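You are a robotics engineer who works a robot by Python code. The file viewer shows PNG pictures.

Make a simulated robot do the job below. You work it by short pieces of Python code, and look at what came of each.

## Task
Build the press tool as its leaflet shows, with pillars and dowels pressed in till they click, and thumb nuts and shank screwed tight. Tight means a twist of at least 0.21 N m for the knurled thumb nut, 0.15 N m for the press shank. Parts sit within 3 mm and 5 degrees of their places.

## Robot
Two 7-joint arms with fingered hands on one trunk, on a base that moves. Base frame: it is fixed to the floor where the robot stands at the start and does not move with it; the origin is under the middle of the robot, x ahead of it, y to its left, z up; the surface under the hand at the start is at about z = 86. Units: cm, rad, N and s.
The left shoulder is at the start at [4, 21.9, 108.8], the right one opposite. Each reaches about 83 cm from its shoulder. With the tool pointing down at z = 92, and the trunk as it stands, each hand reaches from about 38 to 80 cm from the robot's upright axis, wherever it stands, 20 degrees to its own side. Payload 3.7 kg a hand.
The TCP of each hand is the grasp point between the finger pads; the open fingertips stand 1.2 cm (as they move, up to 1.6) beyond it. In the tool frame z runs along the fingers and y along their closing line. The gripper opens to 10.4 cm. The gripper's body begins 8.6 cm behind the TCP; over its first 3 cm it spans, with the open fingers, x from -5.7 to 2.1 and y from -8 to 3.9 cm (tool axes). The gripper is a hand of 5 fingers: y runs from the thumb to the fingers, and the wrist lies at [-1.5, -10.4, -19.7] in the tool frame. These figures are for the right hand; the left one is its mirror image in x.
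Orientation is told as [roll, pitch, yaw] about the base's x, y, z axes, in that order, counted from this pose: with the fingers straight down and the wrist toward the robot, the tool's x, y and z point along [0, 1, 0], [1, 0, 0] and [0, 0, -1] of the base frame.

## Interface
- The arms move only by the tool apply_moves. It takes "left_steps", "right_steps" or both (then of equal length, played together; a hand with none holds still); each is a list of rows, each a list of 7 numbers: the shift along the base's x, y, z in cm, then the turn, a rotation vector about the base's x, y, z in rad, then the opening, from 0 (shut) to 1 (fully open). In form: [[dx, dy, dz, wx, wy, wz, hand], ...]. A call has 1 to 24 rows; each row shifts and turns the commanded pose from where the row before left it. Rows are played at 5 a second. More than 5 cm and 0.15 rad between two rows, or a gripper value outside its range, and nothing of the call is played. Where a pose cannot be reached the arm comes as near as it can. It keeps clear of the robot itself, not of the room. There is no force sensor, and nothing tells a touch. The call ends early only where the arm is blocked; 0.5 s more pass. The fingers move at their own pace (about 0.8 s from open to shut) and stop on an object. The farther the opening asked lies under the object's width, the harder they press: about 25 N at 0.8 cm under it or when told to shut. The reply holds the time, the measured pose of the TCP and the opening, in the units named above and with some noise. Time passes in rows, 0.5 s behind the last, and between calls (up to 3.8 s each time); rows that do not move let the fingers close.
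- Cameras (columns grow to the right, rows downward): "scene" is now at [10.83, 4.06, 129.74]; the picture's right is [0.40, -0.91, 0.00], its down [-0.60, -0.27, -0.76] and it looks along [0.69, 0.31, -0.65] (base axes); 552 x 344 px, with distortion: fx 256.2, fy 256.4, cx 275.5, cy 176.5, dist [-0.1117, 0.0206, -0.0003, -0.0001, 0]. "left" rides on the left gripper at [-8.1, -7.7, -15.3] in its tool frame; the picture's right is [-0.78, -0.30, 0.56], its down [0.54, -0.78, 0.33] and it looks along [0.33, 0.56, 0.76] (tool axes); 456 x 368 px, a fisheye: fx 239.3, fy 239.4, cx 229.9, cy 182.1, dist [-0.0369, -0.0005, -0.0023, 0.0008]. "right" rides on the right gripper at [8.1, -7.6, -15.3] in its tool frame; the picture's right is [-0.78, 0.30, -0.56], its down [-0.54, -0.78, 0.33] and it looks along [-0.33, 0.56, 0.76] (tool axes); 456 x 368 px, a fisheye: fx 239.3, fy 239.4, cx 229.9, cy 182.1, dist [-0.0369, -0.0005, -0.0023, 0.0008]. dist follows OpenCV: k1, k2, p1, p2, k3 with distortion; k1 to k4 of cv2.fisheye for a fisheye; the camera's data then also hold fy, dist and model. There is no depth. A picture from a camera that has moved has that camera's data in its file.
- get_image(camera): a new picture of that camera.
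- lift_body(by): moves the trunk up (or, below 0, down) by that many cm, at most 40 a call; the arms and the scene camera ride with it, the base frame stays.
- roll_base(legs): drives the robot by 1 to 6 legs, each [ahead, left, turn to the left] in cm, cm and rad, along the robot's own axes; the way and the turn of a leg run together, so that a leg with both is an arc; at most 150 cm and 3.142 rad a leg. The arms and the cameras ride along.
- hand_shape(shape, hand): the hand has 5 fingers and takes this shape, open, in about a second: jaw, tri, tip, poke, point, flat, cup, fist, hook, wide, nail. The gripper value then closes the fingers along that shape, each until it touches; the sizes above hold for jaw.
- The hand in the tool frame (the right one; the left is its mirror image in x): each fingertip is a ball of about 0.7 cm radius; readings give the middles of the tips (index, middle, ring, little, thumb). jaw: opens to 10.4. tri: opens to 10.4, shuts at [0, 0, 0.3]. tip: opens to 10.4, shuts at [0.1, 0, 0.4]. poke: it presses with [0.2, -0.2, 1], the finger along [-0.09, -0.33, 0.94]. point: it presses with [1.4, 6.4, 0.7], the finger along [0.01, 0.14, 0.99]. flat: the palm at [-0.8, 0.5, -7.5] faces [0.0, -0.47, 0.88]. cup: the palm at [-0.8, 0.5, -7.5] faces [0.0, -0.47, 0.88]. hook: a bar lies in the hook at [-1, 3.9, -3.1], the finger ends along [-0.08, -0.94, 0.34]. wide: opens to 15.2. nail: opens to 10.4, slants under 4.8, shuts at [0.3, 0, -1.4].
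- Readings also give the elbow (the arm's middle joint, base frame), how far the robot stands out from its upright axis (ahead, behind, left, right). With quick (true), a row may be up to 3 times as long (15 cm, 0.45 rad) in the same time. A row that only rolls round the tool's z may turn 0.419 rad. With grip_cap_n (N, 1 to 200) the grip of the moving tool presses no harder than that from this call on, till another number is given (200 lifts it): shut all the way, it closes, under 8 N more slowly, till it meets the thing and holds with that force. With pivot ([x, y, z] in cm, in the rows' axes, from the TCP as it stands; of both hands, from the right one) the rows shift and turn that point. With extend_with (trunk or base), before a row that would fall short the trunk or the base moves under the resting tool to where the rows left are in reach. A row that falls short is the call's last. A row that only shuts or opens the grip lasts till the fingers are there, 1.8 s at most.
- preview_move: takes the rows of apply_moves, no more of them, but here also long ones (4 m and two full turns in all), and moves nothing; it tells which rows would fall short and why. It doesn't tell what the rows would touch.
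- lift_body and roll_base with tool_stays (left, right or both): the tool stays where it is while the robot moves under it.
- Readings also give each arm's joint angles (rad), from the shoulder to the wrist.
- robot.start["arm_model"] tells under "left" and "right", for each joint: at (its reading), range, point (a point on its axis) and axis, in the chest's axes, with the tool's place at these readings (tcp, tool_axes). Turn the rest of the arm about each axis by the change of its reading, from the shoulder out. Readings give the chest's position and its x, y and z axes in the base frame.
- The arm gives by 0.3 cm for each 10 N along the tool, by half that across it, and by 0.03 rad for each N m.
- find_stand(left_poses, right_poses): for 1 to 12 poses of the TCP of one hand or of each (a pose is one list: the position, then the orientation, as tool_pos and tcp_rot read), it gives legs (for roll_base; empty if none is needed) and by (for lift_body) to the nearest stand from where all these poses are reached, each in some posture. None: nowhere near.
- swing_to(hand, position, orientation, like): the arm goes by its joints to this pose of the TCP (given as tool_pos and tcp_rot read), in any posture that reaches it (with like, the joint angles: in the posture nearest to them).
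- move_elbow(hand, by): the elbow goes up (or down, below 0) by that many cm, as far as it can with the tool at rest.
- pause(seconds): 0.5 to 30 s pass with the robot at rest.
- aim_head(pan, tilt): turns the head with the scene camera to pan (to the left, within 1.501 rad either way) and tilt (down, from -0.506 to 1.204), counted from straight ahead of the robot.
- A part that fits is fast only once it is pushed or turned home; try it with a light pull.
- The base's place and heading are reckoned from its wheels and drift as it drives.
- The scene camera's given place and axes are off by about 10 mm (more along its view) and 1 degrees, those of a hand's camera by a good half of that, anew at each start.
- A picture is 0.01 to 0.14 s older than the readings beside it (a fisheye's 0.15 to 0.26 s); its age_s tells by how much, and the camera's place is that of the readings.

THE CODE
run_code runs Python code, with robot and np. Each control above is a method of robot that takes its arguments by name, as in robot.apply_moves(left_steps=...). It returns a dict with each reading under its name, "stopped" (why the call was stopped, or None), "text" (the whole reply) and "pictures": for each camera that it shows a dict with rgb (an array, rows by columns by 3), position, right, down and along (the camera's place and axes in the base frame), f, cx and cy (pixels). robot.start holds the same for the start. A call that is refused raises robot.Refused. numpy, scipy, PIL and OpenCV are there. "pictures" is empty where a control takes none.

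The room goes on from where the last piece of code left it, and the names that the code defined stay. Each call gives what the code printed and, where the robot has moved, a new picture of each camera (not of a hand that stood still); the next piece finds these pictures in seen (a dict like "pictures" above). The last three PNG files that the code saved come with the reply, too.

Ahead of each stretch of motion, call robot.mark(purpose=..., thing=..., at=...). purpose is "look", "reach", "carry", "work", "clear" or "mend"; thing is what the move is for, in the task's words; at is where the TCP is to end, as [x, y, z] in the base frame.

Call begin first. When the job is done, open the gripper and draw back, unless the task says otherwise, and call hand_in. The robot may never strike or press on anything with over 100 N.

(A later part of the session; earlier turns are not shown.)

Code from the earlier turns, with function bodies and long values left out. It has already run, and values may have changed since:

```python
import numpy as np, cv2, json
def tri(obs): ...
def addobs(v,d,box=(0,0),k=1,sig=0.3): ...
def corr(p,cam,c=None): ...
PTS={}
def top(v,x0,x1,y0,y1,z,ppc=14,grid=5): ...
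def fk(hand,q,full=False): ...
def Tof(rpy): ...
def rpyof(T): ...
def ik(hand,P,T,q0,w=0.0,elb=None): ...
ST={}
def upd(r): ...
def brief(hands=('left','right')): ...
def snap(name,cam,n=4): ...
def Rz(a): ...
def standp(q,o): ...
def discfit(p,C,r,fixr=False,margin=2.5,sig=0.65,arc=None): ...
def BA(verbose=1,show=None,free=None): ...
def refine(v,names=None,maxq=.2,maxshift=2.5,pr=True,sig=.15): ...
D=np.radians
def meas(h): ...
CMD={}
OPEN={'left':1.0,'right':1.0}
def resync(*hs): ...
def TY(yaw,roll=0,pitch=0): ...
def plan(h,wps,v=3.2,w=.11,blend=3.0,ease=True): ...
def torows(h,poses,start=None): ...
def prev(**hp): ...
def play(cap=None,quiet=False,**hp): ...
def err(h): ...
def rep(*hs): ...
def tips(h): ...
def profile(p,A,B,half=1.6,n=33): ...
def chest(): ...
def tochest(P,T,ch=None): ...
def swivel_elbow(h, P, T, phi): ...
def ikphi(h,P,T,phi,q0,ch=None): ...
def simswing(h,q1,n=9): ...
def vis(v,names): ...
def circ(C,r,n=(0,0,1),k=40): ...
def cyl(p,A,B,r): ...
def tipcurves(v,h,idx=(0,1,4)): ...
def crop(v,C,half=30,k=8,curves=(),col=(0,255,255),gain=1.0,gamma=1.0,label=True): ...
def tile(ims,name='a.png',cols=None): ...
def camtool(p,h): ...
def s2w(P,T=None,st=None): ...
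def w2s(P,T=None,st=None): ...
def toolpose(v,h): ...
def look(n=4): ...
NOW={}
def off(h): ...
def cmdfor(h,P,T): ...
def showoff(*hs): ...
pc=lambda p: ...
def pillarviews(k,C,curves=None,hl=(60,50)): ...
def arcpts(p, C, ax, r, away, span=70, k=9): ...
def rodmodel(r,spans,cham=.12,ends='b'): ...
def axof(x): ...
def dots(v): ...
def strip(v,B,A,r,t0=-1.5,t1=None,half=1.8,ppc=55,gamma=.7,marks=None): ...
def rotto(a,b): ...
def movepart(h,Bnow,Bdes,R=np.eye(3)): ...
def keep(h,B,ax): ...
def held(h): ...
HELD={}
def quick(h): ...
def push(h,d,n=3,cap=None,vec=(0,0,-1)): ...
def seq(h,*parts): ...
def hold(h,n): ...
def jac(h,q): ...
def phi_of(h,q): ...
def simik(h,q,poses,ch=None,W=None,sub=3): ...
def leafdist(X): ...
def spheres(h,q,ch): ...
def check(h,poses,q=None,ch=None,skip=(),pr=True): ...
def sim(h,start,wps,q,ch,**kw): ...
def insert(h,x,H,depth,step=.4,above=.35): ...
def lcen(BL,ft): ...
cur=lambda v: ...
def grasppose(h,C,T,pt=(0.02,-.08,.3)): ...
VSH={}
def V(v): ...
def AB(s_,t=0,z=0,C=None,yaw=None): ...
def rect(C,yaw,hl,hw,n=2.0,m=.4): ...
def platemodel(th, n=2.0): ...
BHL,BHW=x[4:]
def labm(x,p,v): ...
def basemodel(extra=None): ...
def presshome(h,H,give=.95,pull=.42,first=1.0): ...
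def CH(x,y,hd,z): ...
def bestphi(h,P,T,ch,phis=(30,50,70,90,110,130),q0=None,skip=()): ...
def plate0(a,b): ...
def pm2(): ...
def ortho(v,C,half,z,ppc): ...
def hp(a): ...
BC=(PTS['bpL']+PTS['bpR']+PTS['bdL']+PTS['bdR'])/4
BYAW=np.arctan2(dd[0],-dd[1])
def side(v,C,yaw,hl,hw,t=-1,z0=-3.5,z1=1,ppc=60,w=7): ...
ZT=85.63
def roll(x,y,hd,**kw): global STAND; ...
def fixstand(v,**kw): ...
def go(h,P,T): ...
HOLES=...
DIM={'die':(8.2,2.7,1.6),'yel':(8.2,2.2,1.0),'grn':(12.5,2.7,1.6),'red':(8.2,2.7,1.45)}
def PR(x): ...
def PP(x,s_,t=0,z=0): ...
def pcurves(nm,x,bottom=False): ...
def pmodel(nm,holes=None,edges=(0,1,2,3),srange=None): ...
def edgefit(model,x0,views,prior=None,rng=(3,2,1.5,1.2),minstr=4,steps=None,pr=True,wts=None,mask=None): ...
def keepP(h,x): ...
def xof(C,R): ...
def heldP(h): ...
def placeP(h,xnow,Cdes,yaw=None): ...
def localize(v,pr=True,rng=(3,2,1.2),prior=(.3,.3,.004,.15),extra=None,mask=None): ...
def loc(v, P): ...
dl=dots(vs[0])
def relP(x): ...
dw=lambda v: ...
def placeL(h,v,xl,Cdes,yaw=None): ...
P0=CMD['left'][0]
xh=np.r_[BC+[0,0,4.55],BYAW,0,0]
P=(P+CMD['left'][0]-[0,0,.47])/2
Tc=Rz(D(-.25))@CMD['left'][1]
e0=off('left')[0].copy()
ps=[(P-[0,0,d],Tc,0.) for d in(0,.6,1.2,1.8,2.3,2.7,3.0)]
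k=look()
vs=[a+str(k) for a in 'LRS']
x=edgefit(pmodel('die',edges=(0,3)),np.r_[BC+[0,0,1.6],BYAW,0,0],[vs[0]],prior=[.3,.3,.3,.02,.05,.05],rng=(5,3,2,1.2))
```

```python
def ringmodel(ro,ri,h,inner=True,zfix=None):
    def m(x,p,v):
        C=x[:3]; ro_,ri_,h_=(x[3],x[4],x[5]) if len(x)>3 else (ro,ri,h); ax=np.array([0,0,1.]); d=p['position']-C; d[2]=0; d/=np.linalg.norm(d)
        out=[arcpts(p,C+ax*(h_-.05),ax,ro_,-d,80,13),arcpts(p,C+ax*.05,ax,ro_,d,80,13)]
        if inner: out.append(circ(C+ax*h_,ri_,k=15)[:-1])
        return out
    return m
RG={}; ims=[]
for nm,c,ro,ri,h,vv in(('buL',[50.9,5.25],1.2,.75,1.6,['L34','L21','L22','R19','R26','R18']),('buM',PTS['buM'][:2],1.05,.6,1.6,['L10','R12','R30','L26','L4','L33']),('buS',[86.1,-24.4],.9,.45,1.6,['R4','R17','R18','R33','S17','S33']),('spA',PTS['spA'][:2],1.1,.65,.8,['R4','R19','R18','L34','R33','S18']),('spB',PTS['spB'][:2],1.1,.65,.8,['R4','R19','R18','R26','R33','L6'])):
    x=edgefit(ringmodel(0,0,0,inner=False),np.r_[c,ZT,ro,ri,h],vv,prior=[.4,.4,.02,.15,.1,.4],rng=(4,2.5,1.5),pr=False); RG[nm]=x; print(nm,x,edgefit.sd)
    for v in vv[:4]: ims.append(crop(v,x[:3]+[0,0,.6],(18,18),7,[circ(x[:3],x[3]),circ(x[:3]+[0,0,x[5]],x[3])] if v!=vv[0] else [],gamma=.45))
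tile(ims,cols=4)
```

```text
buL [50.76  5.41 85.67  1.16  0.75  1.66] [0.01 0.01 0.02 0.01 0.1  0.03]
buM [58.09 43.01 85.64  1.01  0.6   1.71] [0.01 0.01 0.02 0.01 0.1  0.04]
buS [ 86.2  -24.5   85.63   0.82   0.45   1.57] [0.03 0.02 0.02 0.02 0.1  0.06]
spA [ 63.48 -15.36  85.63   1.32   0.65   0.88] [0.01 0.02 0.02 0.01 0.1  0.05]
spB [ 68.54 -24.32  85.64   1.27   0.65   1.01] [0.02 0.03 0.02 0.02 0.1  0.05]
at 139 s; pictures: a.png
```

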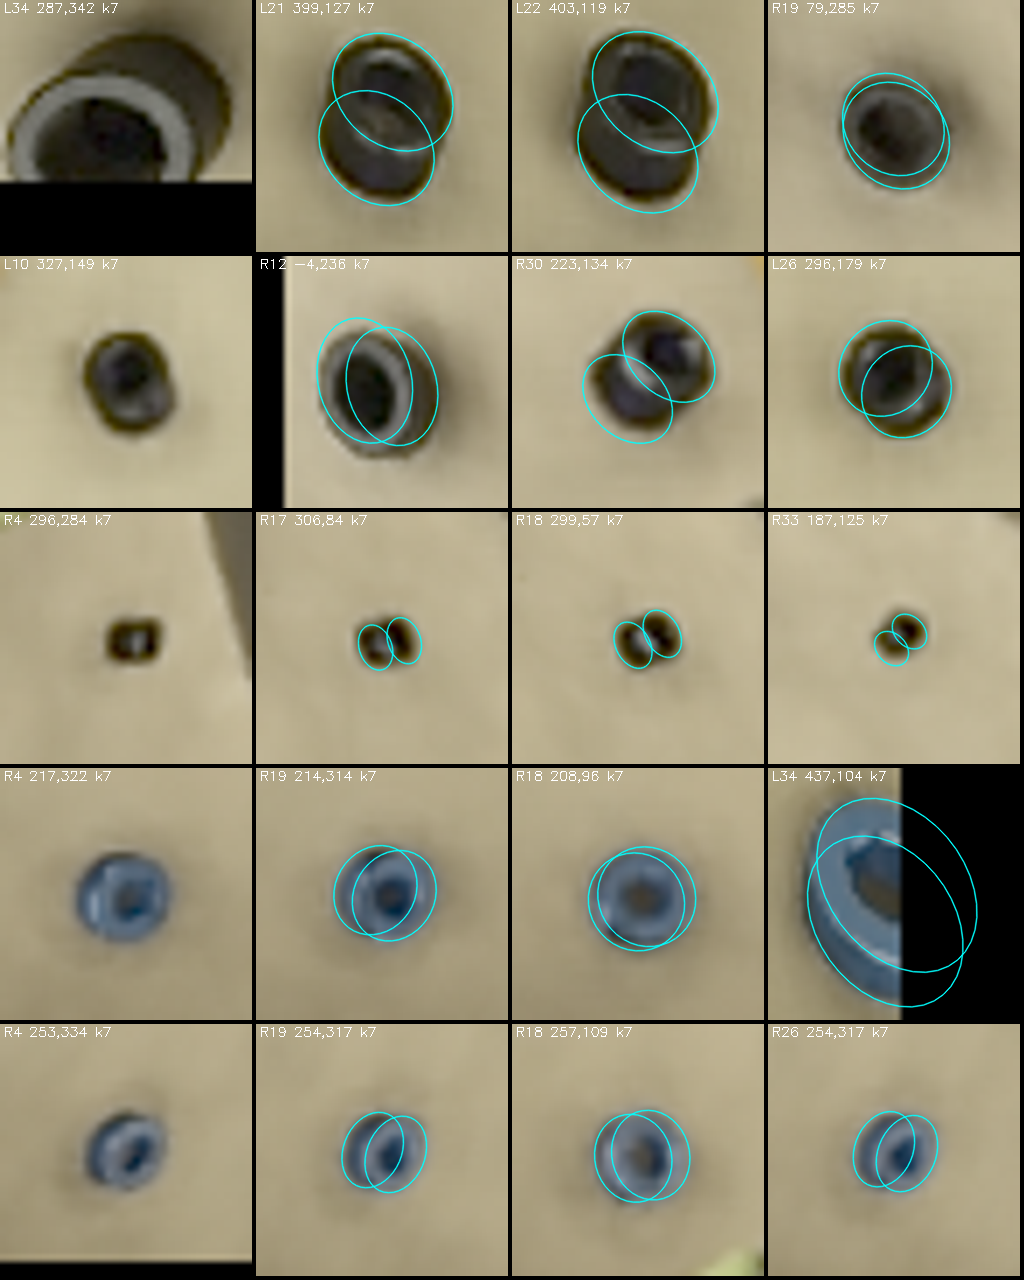

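```python
P,T=CMD['left']; P=P+[0,0,.45]
robot.mark(purpose="clear",thing="die plate",at=(P+[0,0,6]).tolist())
play(left=[(P,T,.5),(P,T,.66)],quiet=True)
robot.mark(purpose="reach",thing="middle bush",at=[58.1,43,87.2])
Pn,Tn=go('left',[58.1,43,90.6],TY(5)); Pn=Pn+off('left')[0]*[0,0,1]-[0,0,-.2]
ps=plan('left',[(P+[0,0,8],T,.66),(Pn+[-2,-2,7.5],Tn,.42),(Pn,Tn,.4)],blend=3.5)
check('left',ps); play(left=ps); tips('left')
k=look(); vs=[a+str(k) for a in 'LRS']; showoff('left')
def ringm(ro,ri,h,parts='tbi'):
    def m(x,p,v):
        C=x[:3]; ax=axof(x); d=p['position']-C; d=d-ax*(d@ax); d/=np.linalg.norm(d); out=[]
        ro_,ri_=(x[5],x[6]) if len(x)>5 else (ro,ri)
        if 't' in parts: out.append(arcpts(p,C+ax*(h-.06),ax,ro_,-d,85,15))
        if 'b' in parts: out.append(arcpts(p,C+ax*.1,ax,ro_,d,85,15))
        if 'i' in parts: out.append(circ(C+ax*h,ri_,ax,k=19)[:-1])
        return out
    return m
def rcurves(x,ro,ri,h): ax=axof(x); return [circ(x[:3],ro,ax),circ(x[:3]+ax*h,ro,ax),circ(x[:3]+ax*h,ri,ax)]
x=edgefit(ringm(1.01,.7,1.6),np.r_[RG['buM'][:2],ZT,0,0,1.01,.7],[vs[0]],prior=[.4,.4,.01,.001,.001,.04,.15],rng=(5,3,1.5)); print(x); XR=x
localize(vs[2])
tile([crop(vs[0],x[:3]+[0,0,2],(45,45),7,rcurves(x,x[5],x[6],1.6)+tipcurves(vs[0],'left')+dots(vs[0]),gamma=.5),crop(vs[2],BC,(65,45),5,pcurves('die',np.r_[BC+[0,0,1.6],BYAW,0,0],True),gamma=.7)])
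```

```text
left 11 rows; clear: leaf 24.0(cam,0), pilL 4.4(hand,0) | margin 0.23 j4 | end q [ 1.34  0.77 -1.59  1.74  0.85 -1.01  0.99] phi 90 elb [ 24.  61. 115.] miss 0.0
t143.9 left [57.73, 42.73, 90.71] rpy [0.23 0.8  5.56] err [ 0.04 -0.17 -0.09] [0.26 0.26 0.22] w 4.14 elb [23.74, 60.67, 115.08] q [1.33, 0.76, -1.57, 1.74, 0.84, -1.03, 0.99] chestz 120.91
left tri [[-0.85, 2.82, 0.3], [0.91, 2.75, 0.35], [2.48, -0.73, -5.54], [3.61, -0.81, -6.17], [-0.07, -2.88, 0.32]]
left cam-derived [57.81 42.79 90.57] [0.26 0.77 5.56] minus cmd [ 0.13 -0.1  -0.23] [0.29 0.24 0.22]
edgefit L39 n46 med0.16 sd [0.009, 0.01, 0.01, 0.001, 0.001, 0.007, 0.012]
[58.21 42.81 85.63  0.   -0.    1.03  1.01]
localize S39 [ 0.04  0.01 -0.08] 0.09 deg n 121 sd [0.03 0.02 0.06]
at 144 s; pictures: scene, left, a.png
```

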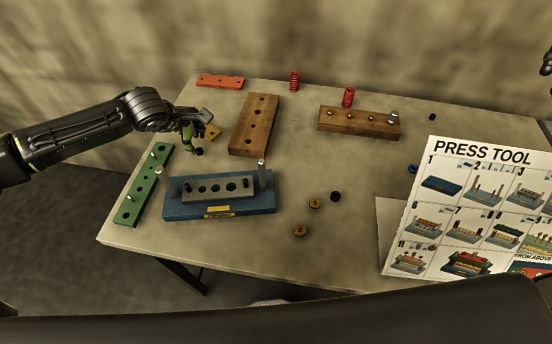

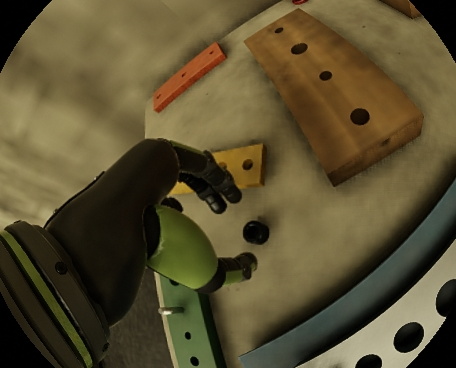

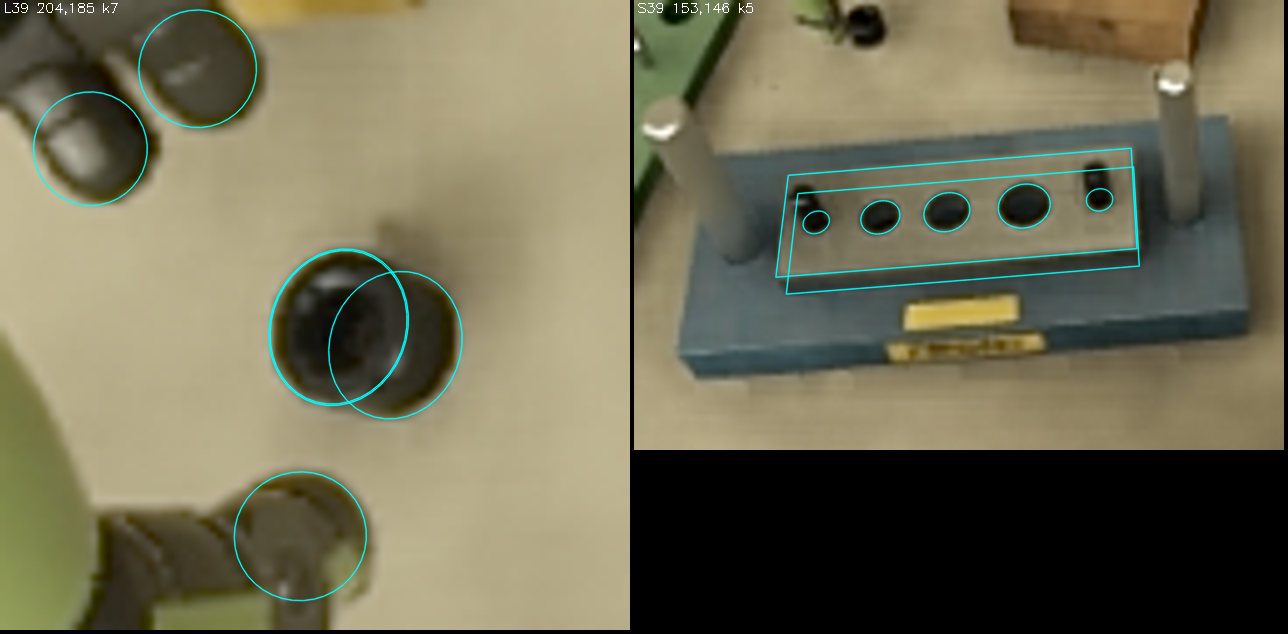

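```python
def grasp(h,C,T,pt,o1,o2,cap,v=1.5):
    P,Tc=grasppose(h,C,T,pt); d=CMD[h][0][2]-P[2]
    ps=plan(h,[(P+[0,0,min(2,d*.55)],Tc,o1),(P,Tc,o2)],v=v)
    play(**{h:ps+[(P,Tc,0.)]},cap=cap); tips(h)
    k=look(); showoff(h); return [a+str(k) for a in 'LRS']
vs=grasp('left',np.r_[XR[:2],ZT+1.6-.42],TY(5),(0,.1,.33),.36,.31,7)
x=edgefit(ringm(1.02,.7,1.6,'tb'),XR[:5],[vs[0]],prior=[.15,.15,.05,.02,.02],rng=(3,2,1.2)); print(x[:3]-XR[:3],np.degrees(x[3:5]))
keep('left',x[:3],axof(x)); print(HELD['left'])
tile([crop(vs[0],x[:3]+[0,0,1],(32,32),10,rcurves(x,1.02,.7,1.6)+dots(vs[0]),gamma=.45),crop(vs[0],x[:3]+[0,0,1],(32,32),10,gamma=.45)])
```

```text
t146.5 left [57.89, 42.82, 87.29] rpy [-0.06 -0.23  4.98] err [ 0.01 -0.08 -0.08] [0.26 0.   0.13] w 1.48 elb [23.82, 60.28, 113.67] q [1.27, 0.75, -1.61, 1.7, 0.77, -0.95, 1.02] chestz 120.83
left tri [[-0.92, 1.17, 0.38], [0.78, 1.3, 0.45], [2.51, -0.66, -5.83], [3.62, -0.79, -6.37], [0.06, -1.67, 0.27]]
left cam-derived [57.95 42.95 87.12] [-0.02 -0.22  5.15] minus cmd [ 0.07  0.06 -0.26] [0.29 0.02 0.29]
edgefit L40 n27 med0.36 sd [0.028, 0.027, 0.044, 0.018, 0.018]
[-0.28  0.2   0.  ] [-0.49  0.39]
(array([ 0.06, -0.12,  1.48]), array([ 0.01, -0.  , -1.  ]))
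at 146 s; pictures: scene, left, a.png
```

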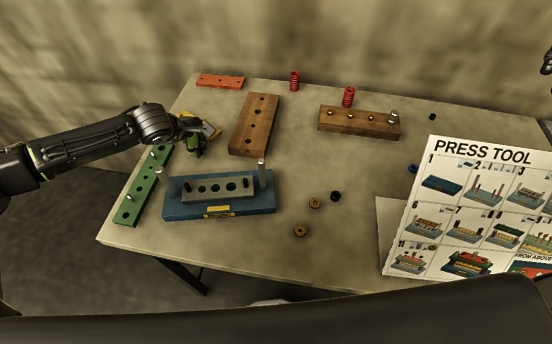

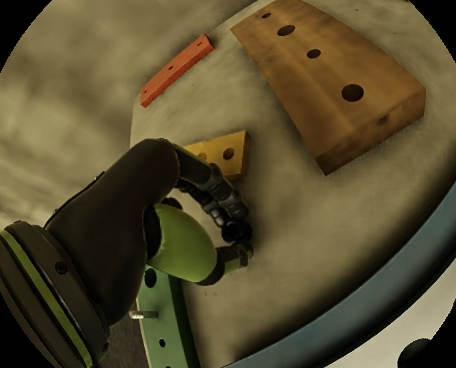

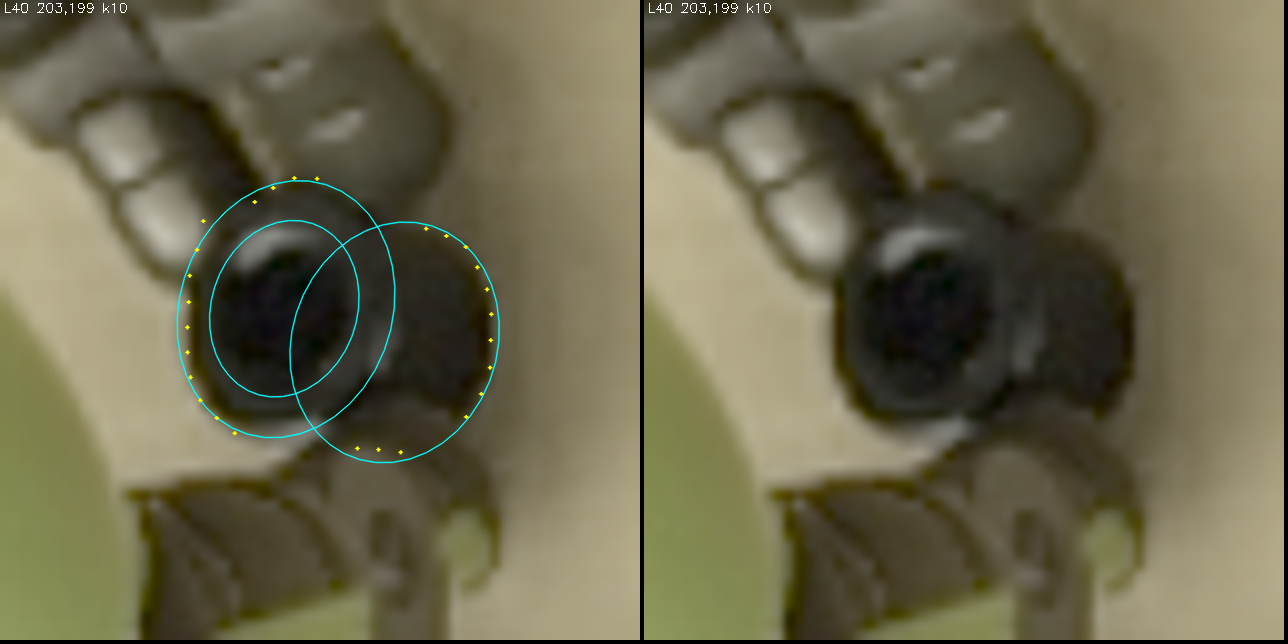

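```python
DIEFREE=[1,2,3]
def dieextra(C,a,p):
    x=np.r_[C+[0,0,1.6],a,0,0]; hl,hw,th=DIM['die']; s_=np.linspace(-.93,.93,22)*hl; t=np.linspace(-.8,.8,7)*hw; aa=np.linspace(0,2*np.pi,15)[:-1]
    return [PP(x,s_,hw,-.04),PP(x,hl,t,-.04)]+[PP(x,HOLES['die'][i][0]+HOLES['die'][i][1]*np.cos(aa),HOLES['die'][i][1]*np.sin(aa)) for i in DIEFREE]
def carry(h,Bdes,R,lift=1.2,via=(),v=2.8,over=4,blend=3,slow=.7,run=True):
    B,ax=held(h); P,Tc=movepart(h,B,Bdes,R@rotto(ax,[0,0,1])); P0=CMD[h][0]
    wps=[(w2s(w[0]) if w[0] is not None else None,w[1] if len(w)>1 else None) for w in via]
    ps=seq(h,([(P0+[0,0,lift],None)],dict(v=slow,ease=False)),(wps+[(P+[0,0,over],Tc),(P,Tc)],dict(v=v,blend=blend)))
    check(h,ps)
    if not run: return ps
    play(**{h:ps}); tips(h); k=look(); showoff(h); return [a+str(k) for a in 'LRS']
def relR(x,H): d=x[:3]-H; return 's %.2f t %.2f z %.2f tilt'%(d@(AB(1)-BC),d@(AB(0,1)-BC),d[2]),np.degrees(x[3:5])
def heldloc(h,v):
    B,ax=held(h); ax=Rz(-VSH[v][1])@ax; return np.r_[loc(v,B),ax[:2]/ax[2]]
H=AB(-.5,0,1.6); robot.mark(purpose="carry",thing="middle bush",at=(H+[0,0,.9]).tolist())
vs=carry('left',H+[0,0,.55],Rz(D(8)),via=[([57,41,96],)],over=4.5)
DIEFREE=[1,3]; localize(vs[0],extra=dieextra); localize(vs[2],extra=dieextra)
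xh=heldloc('left',vs[0]); print('pred',*relR(xh,H))
x=edgefit(ringm(1.0,.7,1.6,'tb'),xh,[vs[0]],prior=[.15,.15,.03,.015,.015],rng=(2,1.2)); print(*relR(x,H))
XDIE=np.r_[BC+[0,0,1.6],BYAW,0,0]
tile([crop(vs[0],x[:3]+[0,0,.3],(48,36),8,rcurves(x,1.0,.7,1.6)+dots(vs[0])+[(c,(255,0,255)) for c in pcurves('die',XDIE)],gamma=.5),crop(vs[2],x[:3],(28,24),12,rcurves(x,1.0,.7,1.6),gamma=.5)])
```

```text
left 13 rows; clear: leaf 25.5(cam,12), table 5.3(hand,0), pilL 3.7(wrist,0) | margin 0.22 j4 | end q [ 1.31  0.73 -1.64  2.28  0.62 -1.49  1.55] phi 87 elb [ 25.  60. 114.] miss 0.0
t149.5 left [45.54, 33.13, 92.33] rpy [-0.06  0.57 12.66] err [ 0.16 -0.14  0.01] [-0.24  0.24 -0.19] w 1.52 elb [25.02, 59.94, 114.26] q [1.32, 0.73, -1.63, 2.28, 0.64, -1.49, 1.55] chestz 120.44
left tri [[-0.8, 1.2, 0.41], [0.85, 1.16, 0.27], [2.5, -0.39, -6.48], [3.74, -0.6, -7.02], [-0.04, -1.6, 0.23]]
left cam-derived [45.44 33.21 92.21] [ 0.06  0.44 12.6 ] minus cmd [ 0.07 -0.05 -0.11] [-0.1   0.14 -0.25]
localize L41 [ 0.08  0.03 -0.14] 0.08 deg n 139 sd [0.01 0.01 0.02]
localize S41 [ 0.02 -0.03  0.03] 0.01 deg n 162 sd [0.03 0.02 0.06]
pred s 0.12 t -0.12 z 0.84 tilt [0.12 0.39]
edgefit L41 n19 med0.27 sd [0.024, 0.025, 0.029, 0.014, 0.014]
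s 0.08 t -0.03 z 0.85 tilt [0.19 0.51]
at 150 s; pictures: scene, left, a.png
```

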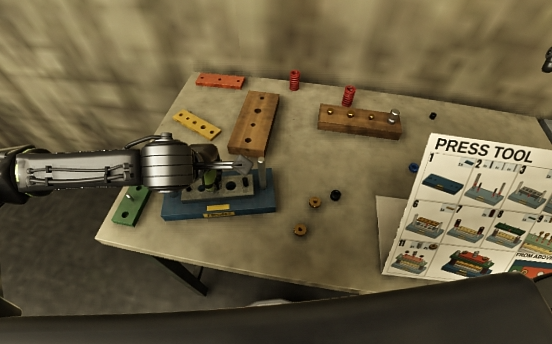

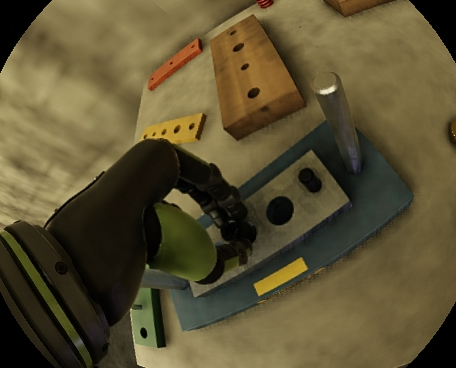

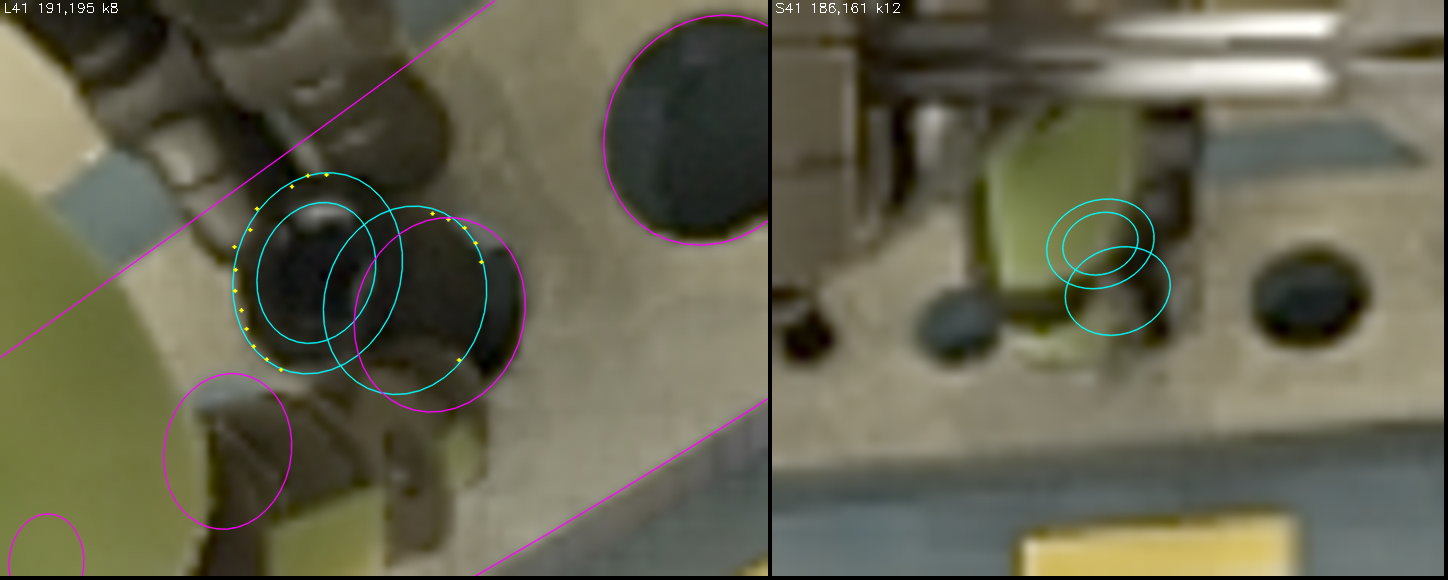

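```python
def moveL(h,v,Bl,Bdes,R=np.eye(3)):
    P,T=s2w(*NOW[h]); Pl=loc(v,P); d,a,c=VSH[v]; Pn=np.array(Bdes)+R@(Pl-Bl); return cmdfor(h,Rz(a)@(Pn-c)+c+d,Rz(a)@R@Rz(-a)@T)
def lower(h,v,x,H,depth,above=.3,step=.3,fixtilt=True):
    P,Tc=moveL(h,v,x[:3],H+[0,0,above],rotto(axof(x),[0,0,1]) if fixtilt else np.eye(3)); o=OPEN[h]
    Pw,Tw=s2w(*NOW[h]); d,a,c=VSH[v]; HELD[h]=(Tw.T@(Rz(a)@(x[:3]-c)+c+d-Pw),Tw.T@Rz(a)@axof(x))
    ps=plan(h,[(P,Tc)],v=.5,w=.04,ease=False); n=int(np.ceil((above+depth)/step))
    ps+=[(P-[0,0,(above+depth)*(i+1)/n],Tc,o) for i in range(n)]
    e0=off(h)[0].copy(); play(**{h:ps}); tips(h); k=look(); print('give',off(h)[0]-e0); return [a+str(k) for a in 'LRS']
robot.mark(purpose="work",thing="middle bush",at=(H+[0,0,.9]).tolist())
vs=lower('left',vs[0],x,H,.5,fixtilt=False)
localize(vs[0],extra=dieextra); xh=heldloc('left',vs[0]); print('pred',*relR(xh,H))
x=edgefit(ringm(1.0,.7,1.6,'t'),xh,[vs[0]],prior=[.15,.15,.03,.015,.015],rng=(2,1.2)); print(*relR(x,H))
tile([crop(vs[0],x[:3]+[0,0,.8],(40,32),8,rcurves(x,1.0,.7,1.6)+[(c,(255,0,255)) for c in pcurves('die',XDIE)],gamma=.5),crop(vs[0],x[:3]+[0,0,.8],(32,32),8,gamma=.45)])
```

```text
t150.7 left [45.49, 33.18, 91.52] rpy [-0.17  0.06 12.49] err [ 0.11 -0.18  0.56] [-0.24 -0.28 -0.37] w 1.53 elb [24.92, 60.1, 114.03] q [1.32, 0.73, -1.66, 2.26, 0.62, -1.46, 1.56] chestz 120.47
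left tri [[-0.83, 1.12, 0.37], [0.85, 1.16, 0.27], [2.5, -0.39, -6.48], [3.74, -0.6, -7.02], [-0.02, -1.75, 0.36]]
give [0.16 0.02 0.55]
localize L42 [0.15 0.04 0.01] 0.08 deg n 135 sd [0.01 0.01 0.02]
pred s 0.02 t 0.08 z -0.10 tilt [-0.12  0.6 ]
edgefit L42 n14 med0.24 sd [0.028, 0.028, 0.03, 0.015, 0.015]
s -0.02 t 0.07 z -0.10 tilt [-0.13  0.62]
at 151 s; pictures: scene, left, a.png
```

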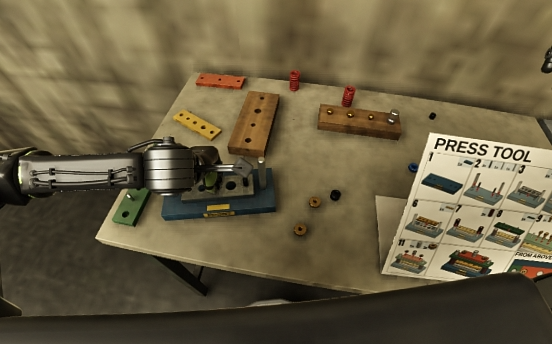

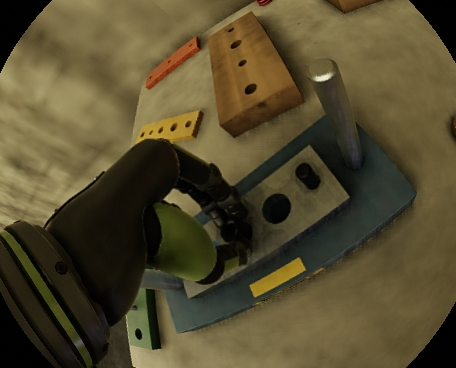

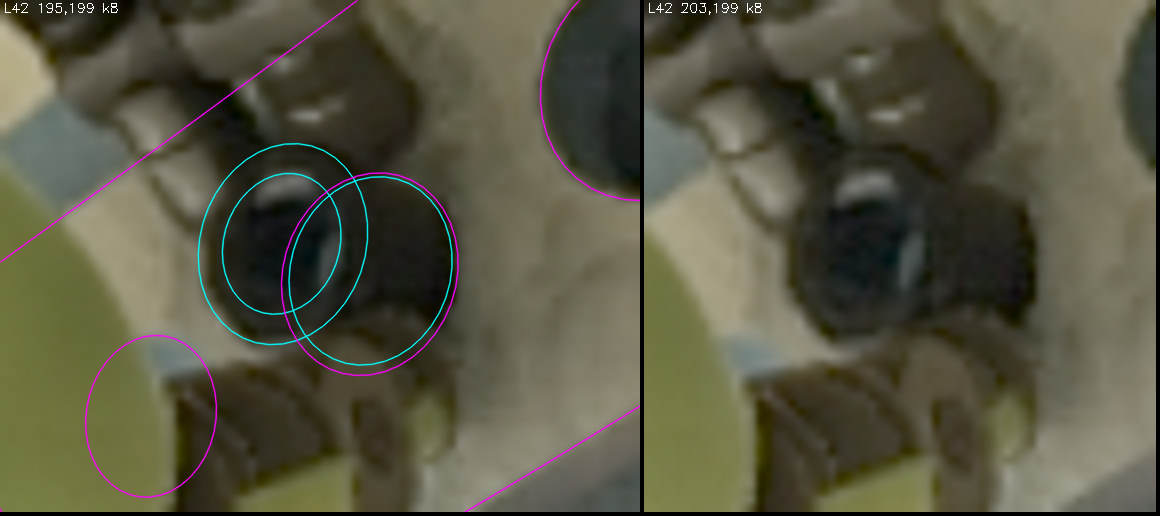

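```python
P,T=CMD['left']; tv=w2s(AB(0,1))-w2s(BC); sv=w2s(AB(1,0))-w2s(BC)
ps=[(P+[0,0,.25]-tv*.06,T,0.),(P+[0,0,.25]-tv*.16,T,0.),(P+[0,0,.2]-tv*.14,T,0.)]
play(left=ps); tips('left'); k=look(); vs=[a+str(k) for a in 'LRS']; showoff('left')
localize(vs[0],extra=dieextra); xh=heldloc('left',vs[0]); print('pred',*relR(xh,H))
x=edgefit(ringm(1.0,.7,1.6,'t'),xh,[vs[0]],prior=[.15,.15,.03,.015,.015],rng=(2,1.2)); print(*relR(x,H))
tile([crop(vs[0],x[:3]+[0,0,.8],(40,32),8,rcurves(x,1.0,.7,1.6)+[(c,(255,0,255)) for c in pcurves('die',XDIE)],gamma=.5),crop(vs[0],x[:3]+[0,0,.8],(32,32),8,gamma=.45),crop(vs[2],x[:3],(22,22),11,gamma=.5)])
```

```text
t151.4 left [45.45, 33.18, 91.53] rpy [-0.17  0.06 12.61] err [ 0.2  -0.14  0.37] [-0.24 -0.28 -0.25] w 1.53 elb [24.78, 60.24, 114.27] q [1.32, 0.73, -1.66, 2.27, 0.61, -1.47, 1.56] chestz 120.43
left tri [[-0.79, 1.24, 0.45], [0.85, 1.16, 0.27], [2.5, -0.39, -6.48], [3.74, -0.6, -7.02], [0.0, -1.65, 0.3]]
left cam-derived [45.58 33.32 91.42] [-0.07  0.11 12.56] minus cmd [ 0.33 -0.    0.25] [-0.15 -0.21 -0.3 ]
localize L43 [0.15 0.05 0.03] 0.03 deg n 132 sd [0.01 0.01 0.01]
pred s 0.02 t 0.06 z -0.11 tilt [-0.16  0.56]
edgefit L43 n14 med0.12 sd [0.026, 0.028, 0.03, 0.015, 0.015]
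s -0.01 t 0.07 z -0.11 tilt [-0.13  0.61]
at 151 s; pictures: scene, a.png
```

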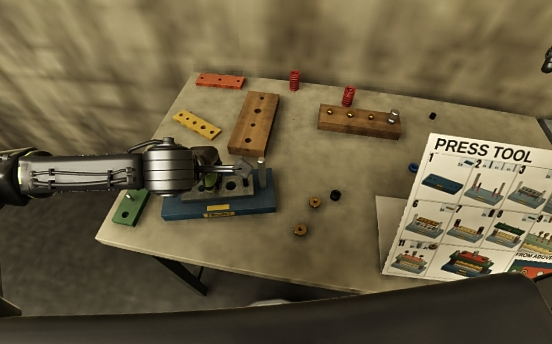

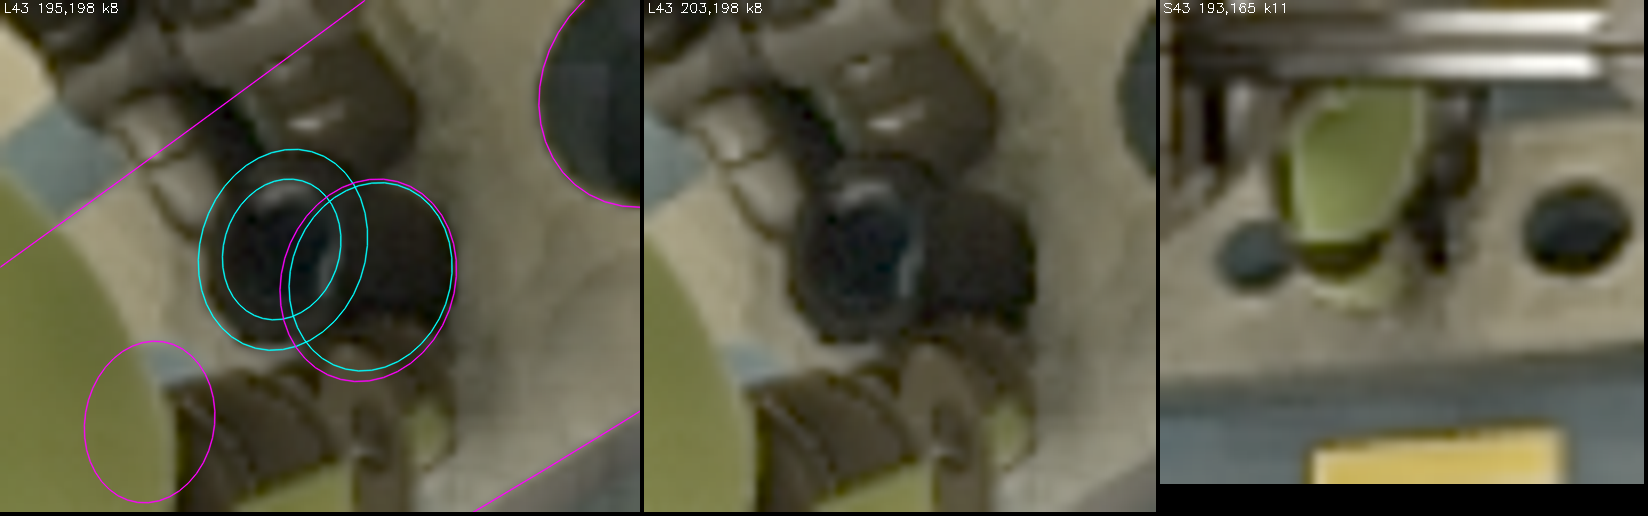

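```python
P,T=CMD['left']; P=P+tv*.14
play(left=[(P+[0,0,.25],T,.2),(P+[0,0,.4],T,.33),(P+[0,0,1.6],T,.33)]); tips('left'); k=look(); vs=[a+str(k) for a in 'LRS']; showoff('left')
localize(vs[0],extra=dieextra);localize(vs[2],extra=dieextra)
tile([crop(vs[0],H+[0,0,.8],(40,32),8,[(c,(255,0,255)) for c in pcurves('die',XDIE)]+[circ(H+[0,0,1.5],1.0)],gamma=.5),crop(vs[0],H+[0,0,.8],(32,32),8,gamma=.45),crop(vs[2],H,(22,22),11,gamma=.5)])
```

```text
t152.5 left [45.47, 33.22, 92.68] rpy [-0.11  0.46 12.61] err [ 0.09 -0.14 -0.08] [-0.27  0.12 -0.25] w 3.66 elb [24.71, 59.95, 114.67] q [1.34, 0.73, -1.64, 2.28, 0.66, -1.49, 1.55] chestz 120.43
left tri [[-0.78, 2.45, 0.34], [0.83, 2.4, 0.44], [2.45, -0.63, -5.99], [3.49, -0.78, -6.47], [-0.05, -2.6, 0.26]]
left cam-derived [45.64 33.24 92.51] [-0.06  0.52 12.61] minus cmd [ 0.26 -0.12 -0.25] [-0.24  0.2  -0.24]
localize L44 [ 0.19 -0.08  0.04] 0.10 deg n 141 sd [0.01 0.01 0.02]
localize S44 [-0.   -0.05  0.09] -0.01 deg n 166 sd [0.03 0.02 0.06]
at 152 s; pictures: scene, left, a.png
```

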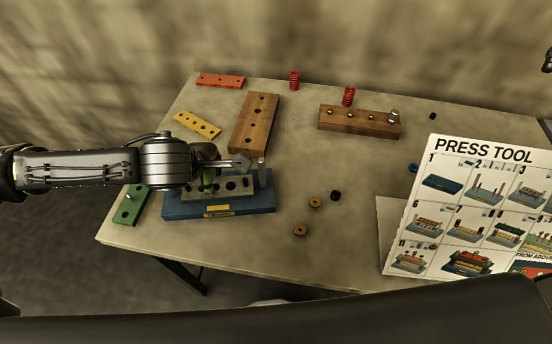

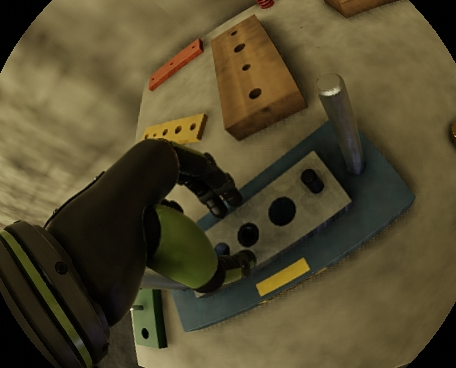

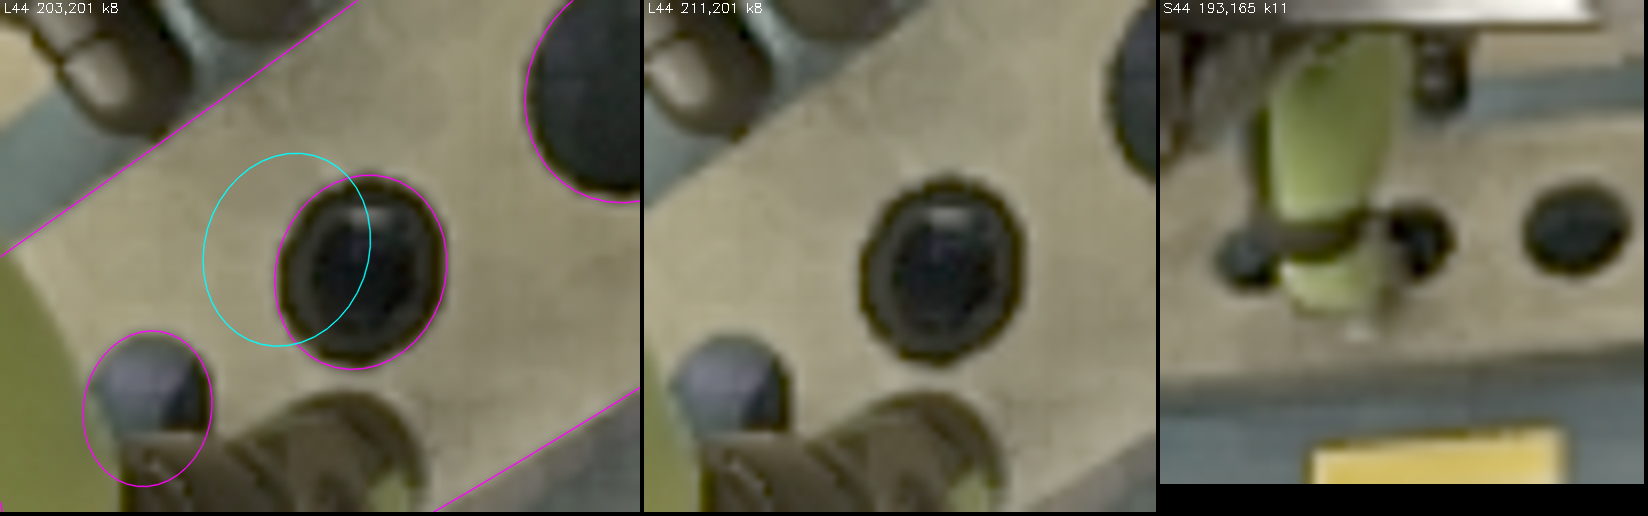

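```python
def reach(h,C,T,o,via=(),up=None,over=6,blend=4,v=3.2,run=True,side=(0,0,0)):
    P,Tc=go(h,C,T); P0,T0_=CMD[h]
    wps=([(P0+[0,0,up],T0_)] if up else [])+[(w2s(w[0]),)+tuple(w[1:]) for w in via]+[(P+[0,0,over]+side,Tc,o+.03),(P,Tc,o)]
    ps=plan(h,wps,blend=blend,v=v); check(h,ps)
    if not run: return ps
    play(**{h:ps}); tips(h); k=look(); showoff(h); return [a+str(k) for a in 'LRS']
robot.mark(purpose="reach",thing="large bush",at=[50.8,5.4,87.3])
ps=reach('left',[50.76,5.41,90.6],TY(-72),.38,up=10,via=[([51,16,103],TY(-50))],over=7,run=False)
prev(left=ps)
```

```text
left 20 rows; clear: leaf 9.1(hand,16), pilL 4.4(hand,0) | margin 0.19 j4 | end q [ 1.31  0.06 -1.59  1.55  1.33 -0.89 -0.04] phi 81 elb [ 37.  43. 112.] miss 0.0
left 20 rows: every row is in reach
at 152 s; pictures: scene
```

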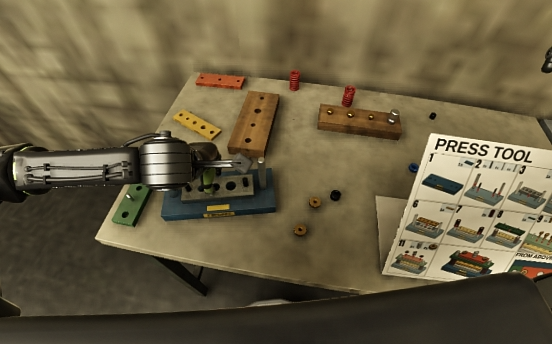

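```python
play(left=ps); tips('left'); k=look(); vs=[a+str(k) for a in 'LRS']; showoff('left')
def findring(v,c,ro,h,show=True):
    x=edgefit(ringm(ro,.7,h,'tb'),np.r_[c[:2],ZT,0,0],[v],prior=[.4,.4,.01,.001,.001],rng=(6,3,1.5)); print('found',x[:3])
    if show: tile([crop(v,x[:3]+[0,0,2],(50,45),6,rcurves(x,ro,.7,h)[:2]+tipcurves(v,'left')+dots(v),gamma=.55)])
    return x
XR=findring(vs[0],RG['buL'],1.17,1.6)
check('left',plan('left',[(CMD['left'][0]-[0,0,3.4],None)]));
```

```text
t157.1 left [50.67, 5.4, 90.73] rpy [  0.34   0.23 -71.68] err [ 0.22 -0.11 -0.12] [ 0.09 -0.06  0.  ] w 4.05 elb [36.4, 42.47, 112.06] q [1.29, 0.05, -1.58, 1.54, 1.31, -0.9, -0.04] chestz 120.81
left tri [[-0.78, 2.72, 0.36], [1.0, 2.72, 0.4], [2.49, -0.68, -5.45], [3.56, -0.72, -6.06], [-0.03, -2.83, 0.32]]
left cam-derived [50.59  5.4  90.51] [  0.4    0.3  -71.67] minus cmd [ 0.14 -0.1  -0.34] [ 0.18 -0.09  0.01]
edgefit L45 n30 med0.18 sd [0.012, 0.011, 0.01, 0.001, 0.001]
found [50.85  5.4  85.63]
left 2 rows; clear: leaf 11.3(hand,0), table 4.8(hand,1), pilR 3.9(fore,1), pilL 5.0(elbow,1) | margin 0.46 j2 | end q [ 1.24  0.06 -1.62  1.51  1.28 -0.84 -0.07] phi 80 elb [ 36.  42. 110.] miss 0.0
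at 157 s; pictures: scene, left, a.png
```

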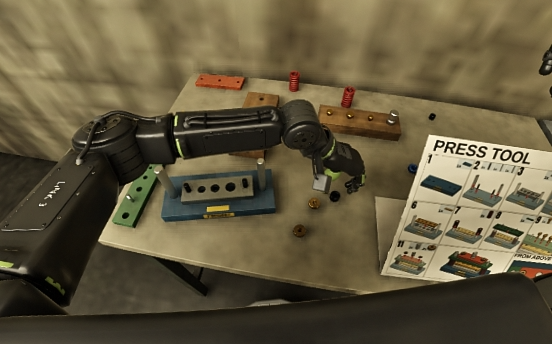

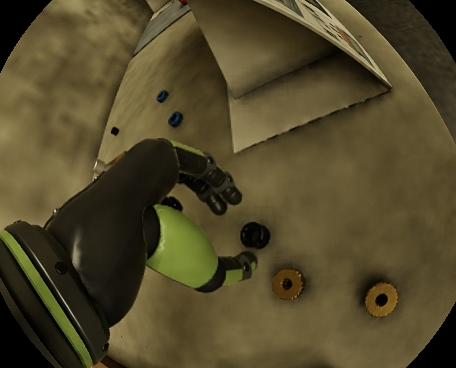

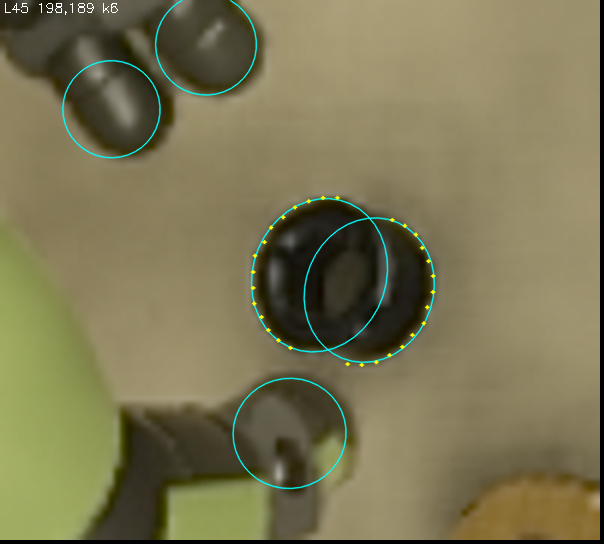

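```python
def gripring(h,XR,T,ro,hh,zc,o1,o2,cap,pt=(0,0,.33)):
    vs=grasp(h,np.r_[XR[:2],XR[2]+zc],T,pt,o1,o2,cap); v=vs[0 if h=='left' else 1]
    P,Tw=s2w(*NOW[h]); c=P+Tw@np.array([.03,-.08,.3]); x0=XR[:5].copy(); x0[:2]=(x0[:2]+2*c[:2])/3
    x=edgefit(ringm(ro,.7,hh,'tb'),x0,[v],prior=[.15,.15,.05,.02,.02],rng=(3,2,1.2)); print('moved',x[:3]-XR[:3],np.degrees(x[3:5]))
    keep(h,x[:3],axof(x)); print('in hand',HELD[h][0]); tp=np.array(ST[h+'_fingertips'])
    im=crop(v,x[:3]+[0,0,hh*.6],(30,30),8,rcurves(x,ro,.7,hh)[:2]+dots(v),gamma=.45)
    return vs,x,im
vs,x,im=gripring('left',XR,TY(-72),1.15,1.6,1.6-.25,.37,.34,7)
tile([im],'b.png')
if 1.7<ST['left_grip_width']<2.4:
    H=AB(3.1,0,1.6); robot.mark(purpose="carry",thing="large bush",at=(H+[0,0,1.3]).tolist())
    vs=carry('left',H+[0,0,.5],Rz(D(80)),via=[([51,7,103],TY(-68)),([48,23,103.5],TY(-15))],over=8,blend=4,v=3)
    DIEFREE=[1]; localize(vs[0],extra=dieextra); localize(vs[2],extra=dieextra)
    xh=heldloc('left',vs[0]); print('pred',*relR(xh,H))
    x=edgefit(ringm(1.15,.7,1.6,'tb'),xh,[vs[0]],prior=[.15,.15,.03,.015,.015],rng=(2,1.2)); print(*relR(x,H))
    tile([crop(vs[0],x[:3]+[0,0,.3],(48,36),8,rcurves(x,1.15,.8,1.6)+dots(vs[0])+[(c,(255,0,255)) for c in pcurves('die',XDIE)],gamma=.5),crop(vs[2],x[:3],(28,24),12,rcurves(x,1.15,.7,1.6)[:2],gamma=.5)])
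```

```text
t159.7 left [50.58, 5.52, 87.47] rpy [ -0.23  -0.11 -71.56] err [-0.07  0.04 -0.19] [-0.    0.09  0.37] w 2.02 elb [35.94, 42.64, 110.58] q [1.25, 0.05, -1.62, 1.49, 1.31, -0.83, -0.09] chestz 120.68
left tri [[-0.91, 1.51, 0.35], [0.86, 1.56, 0.34], [2.44, -0.65, -5.6], [3.6, -0.82, -6.34], [-0.09, -1.86, 0.24]]
left cam-derived [50.74  5.43 87.33] [ -0.17  -0.03 -71.73] minus cmd [ 0.09 -0.05 -0.33] [0.1  0.06 0.2 ]
edgefit L46 n28 med0.23 sd [0.029, 0.021, 0.043, 0.018, 0.017]
moved [-0.13  0.16  0.04] [0.12 0.34]
in hand [-0.04 -0.12  1.66]
left 23 rows; clear: leaf 8.9(hand,6), table 5.6(hand,0), pilR 4.5(fore,0), pilL 5.3(elbow,0) | margin 0.23 j4 | end q [ 1.35  0.64 -1.67  2.24  0.65 -1.46  1.54] phi 88 elb [ 27.  58. 115.] miss 0.0
t164.8 left [46.38, 29.85, 92.4] rpy [0.11 0.4  7.96] err [ 0.02 -0.16 -0.11] [ 0.14  0.21 -0.11] w 1.77 elb [27.59, 57.91, 115.24] q [1.35, 0.63, -1.67, 2.23, 0.65, -1.46, 1.54] chestz 120.81
left tri [[-0.78, 1.59, 0.39], [0.86, 1.56, 0.34], [2.58, -0.38, -6.56], [3.75, -0.62, -6.98], [-0.16, -1.73, 0.27]]
left cam-derived [46.38 29.9  92.15] [0.16 0.47 7.93] minus cmd [ 0.03 -0.11 -0.36] [ 0.17  0.29 -0.14]
localize L47 [-0.01 -0.03 -0.14] 0.04 deg n 113 sd [0.01 0.01 0.02]
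localize S47 [ 0.01 -0.02  0.03] 0.11 deg n 145 sd [0.03 0.03 0.06]
pred s 0.01 t -0.06 z 0.61 tilt [ 0.24 -0.07]
edgefit L47 n17 med0.38 sd [0.028, 0.025, 0.029, 0.015, 0.014]
s 0.00 t 0.06 z 0.62 tilt [ 0.45 -0.04]
at 165 s; pictures: scene, left, b.png, a.png
```

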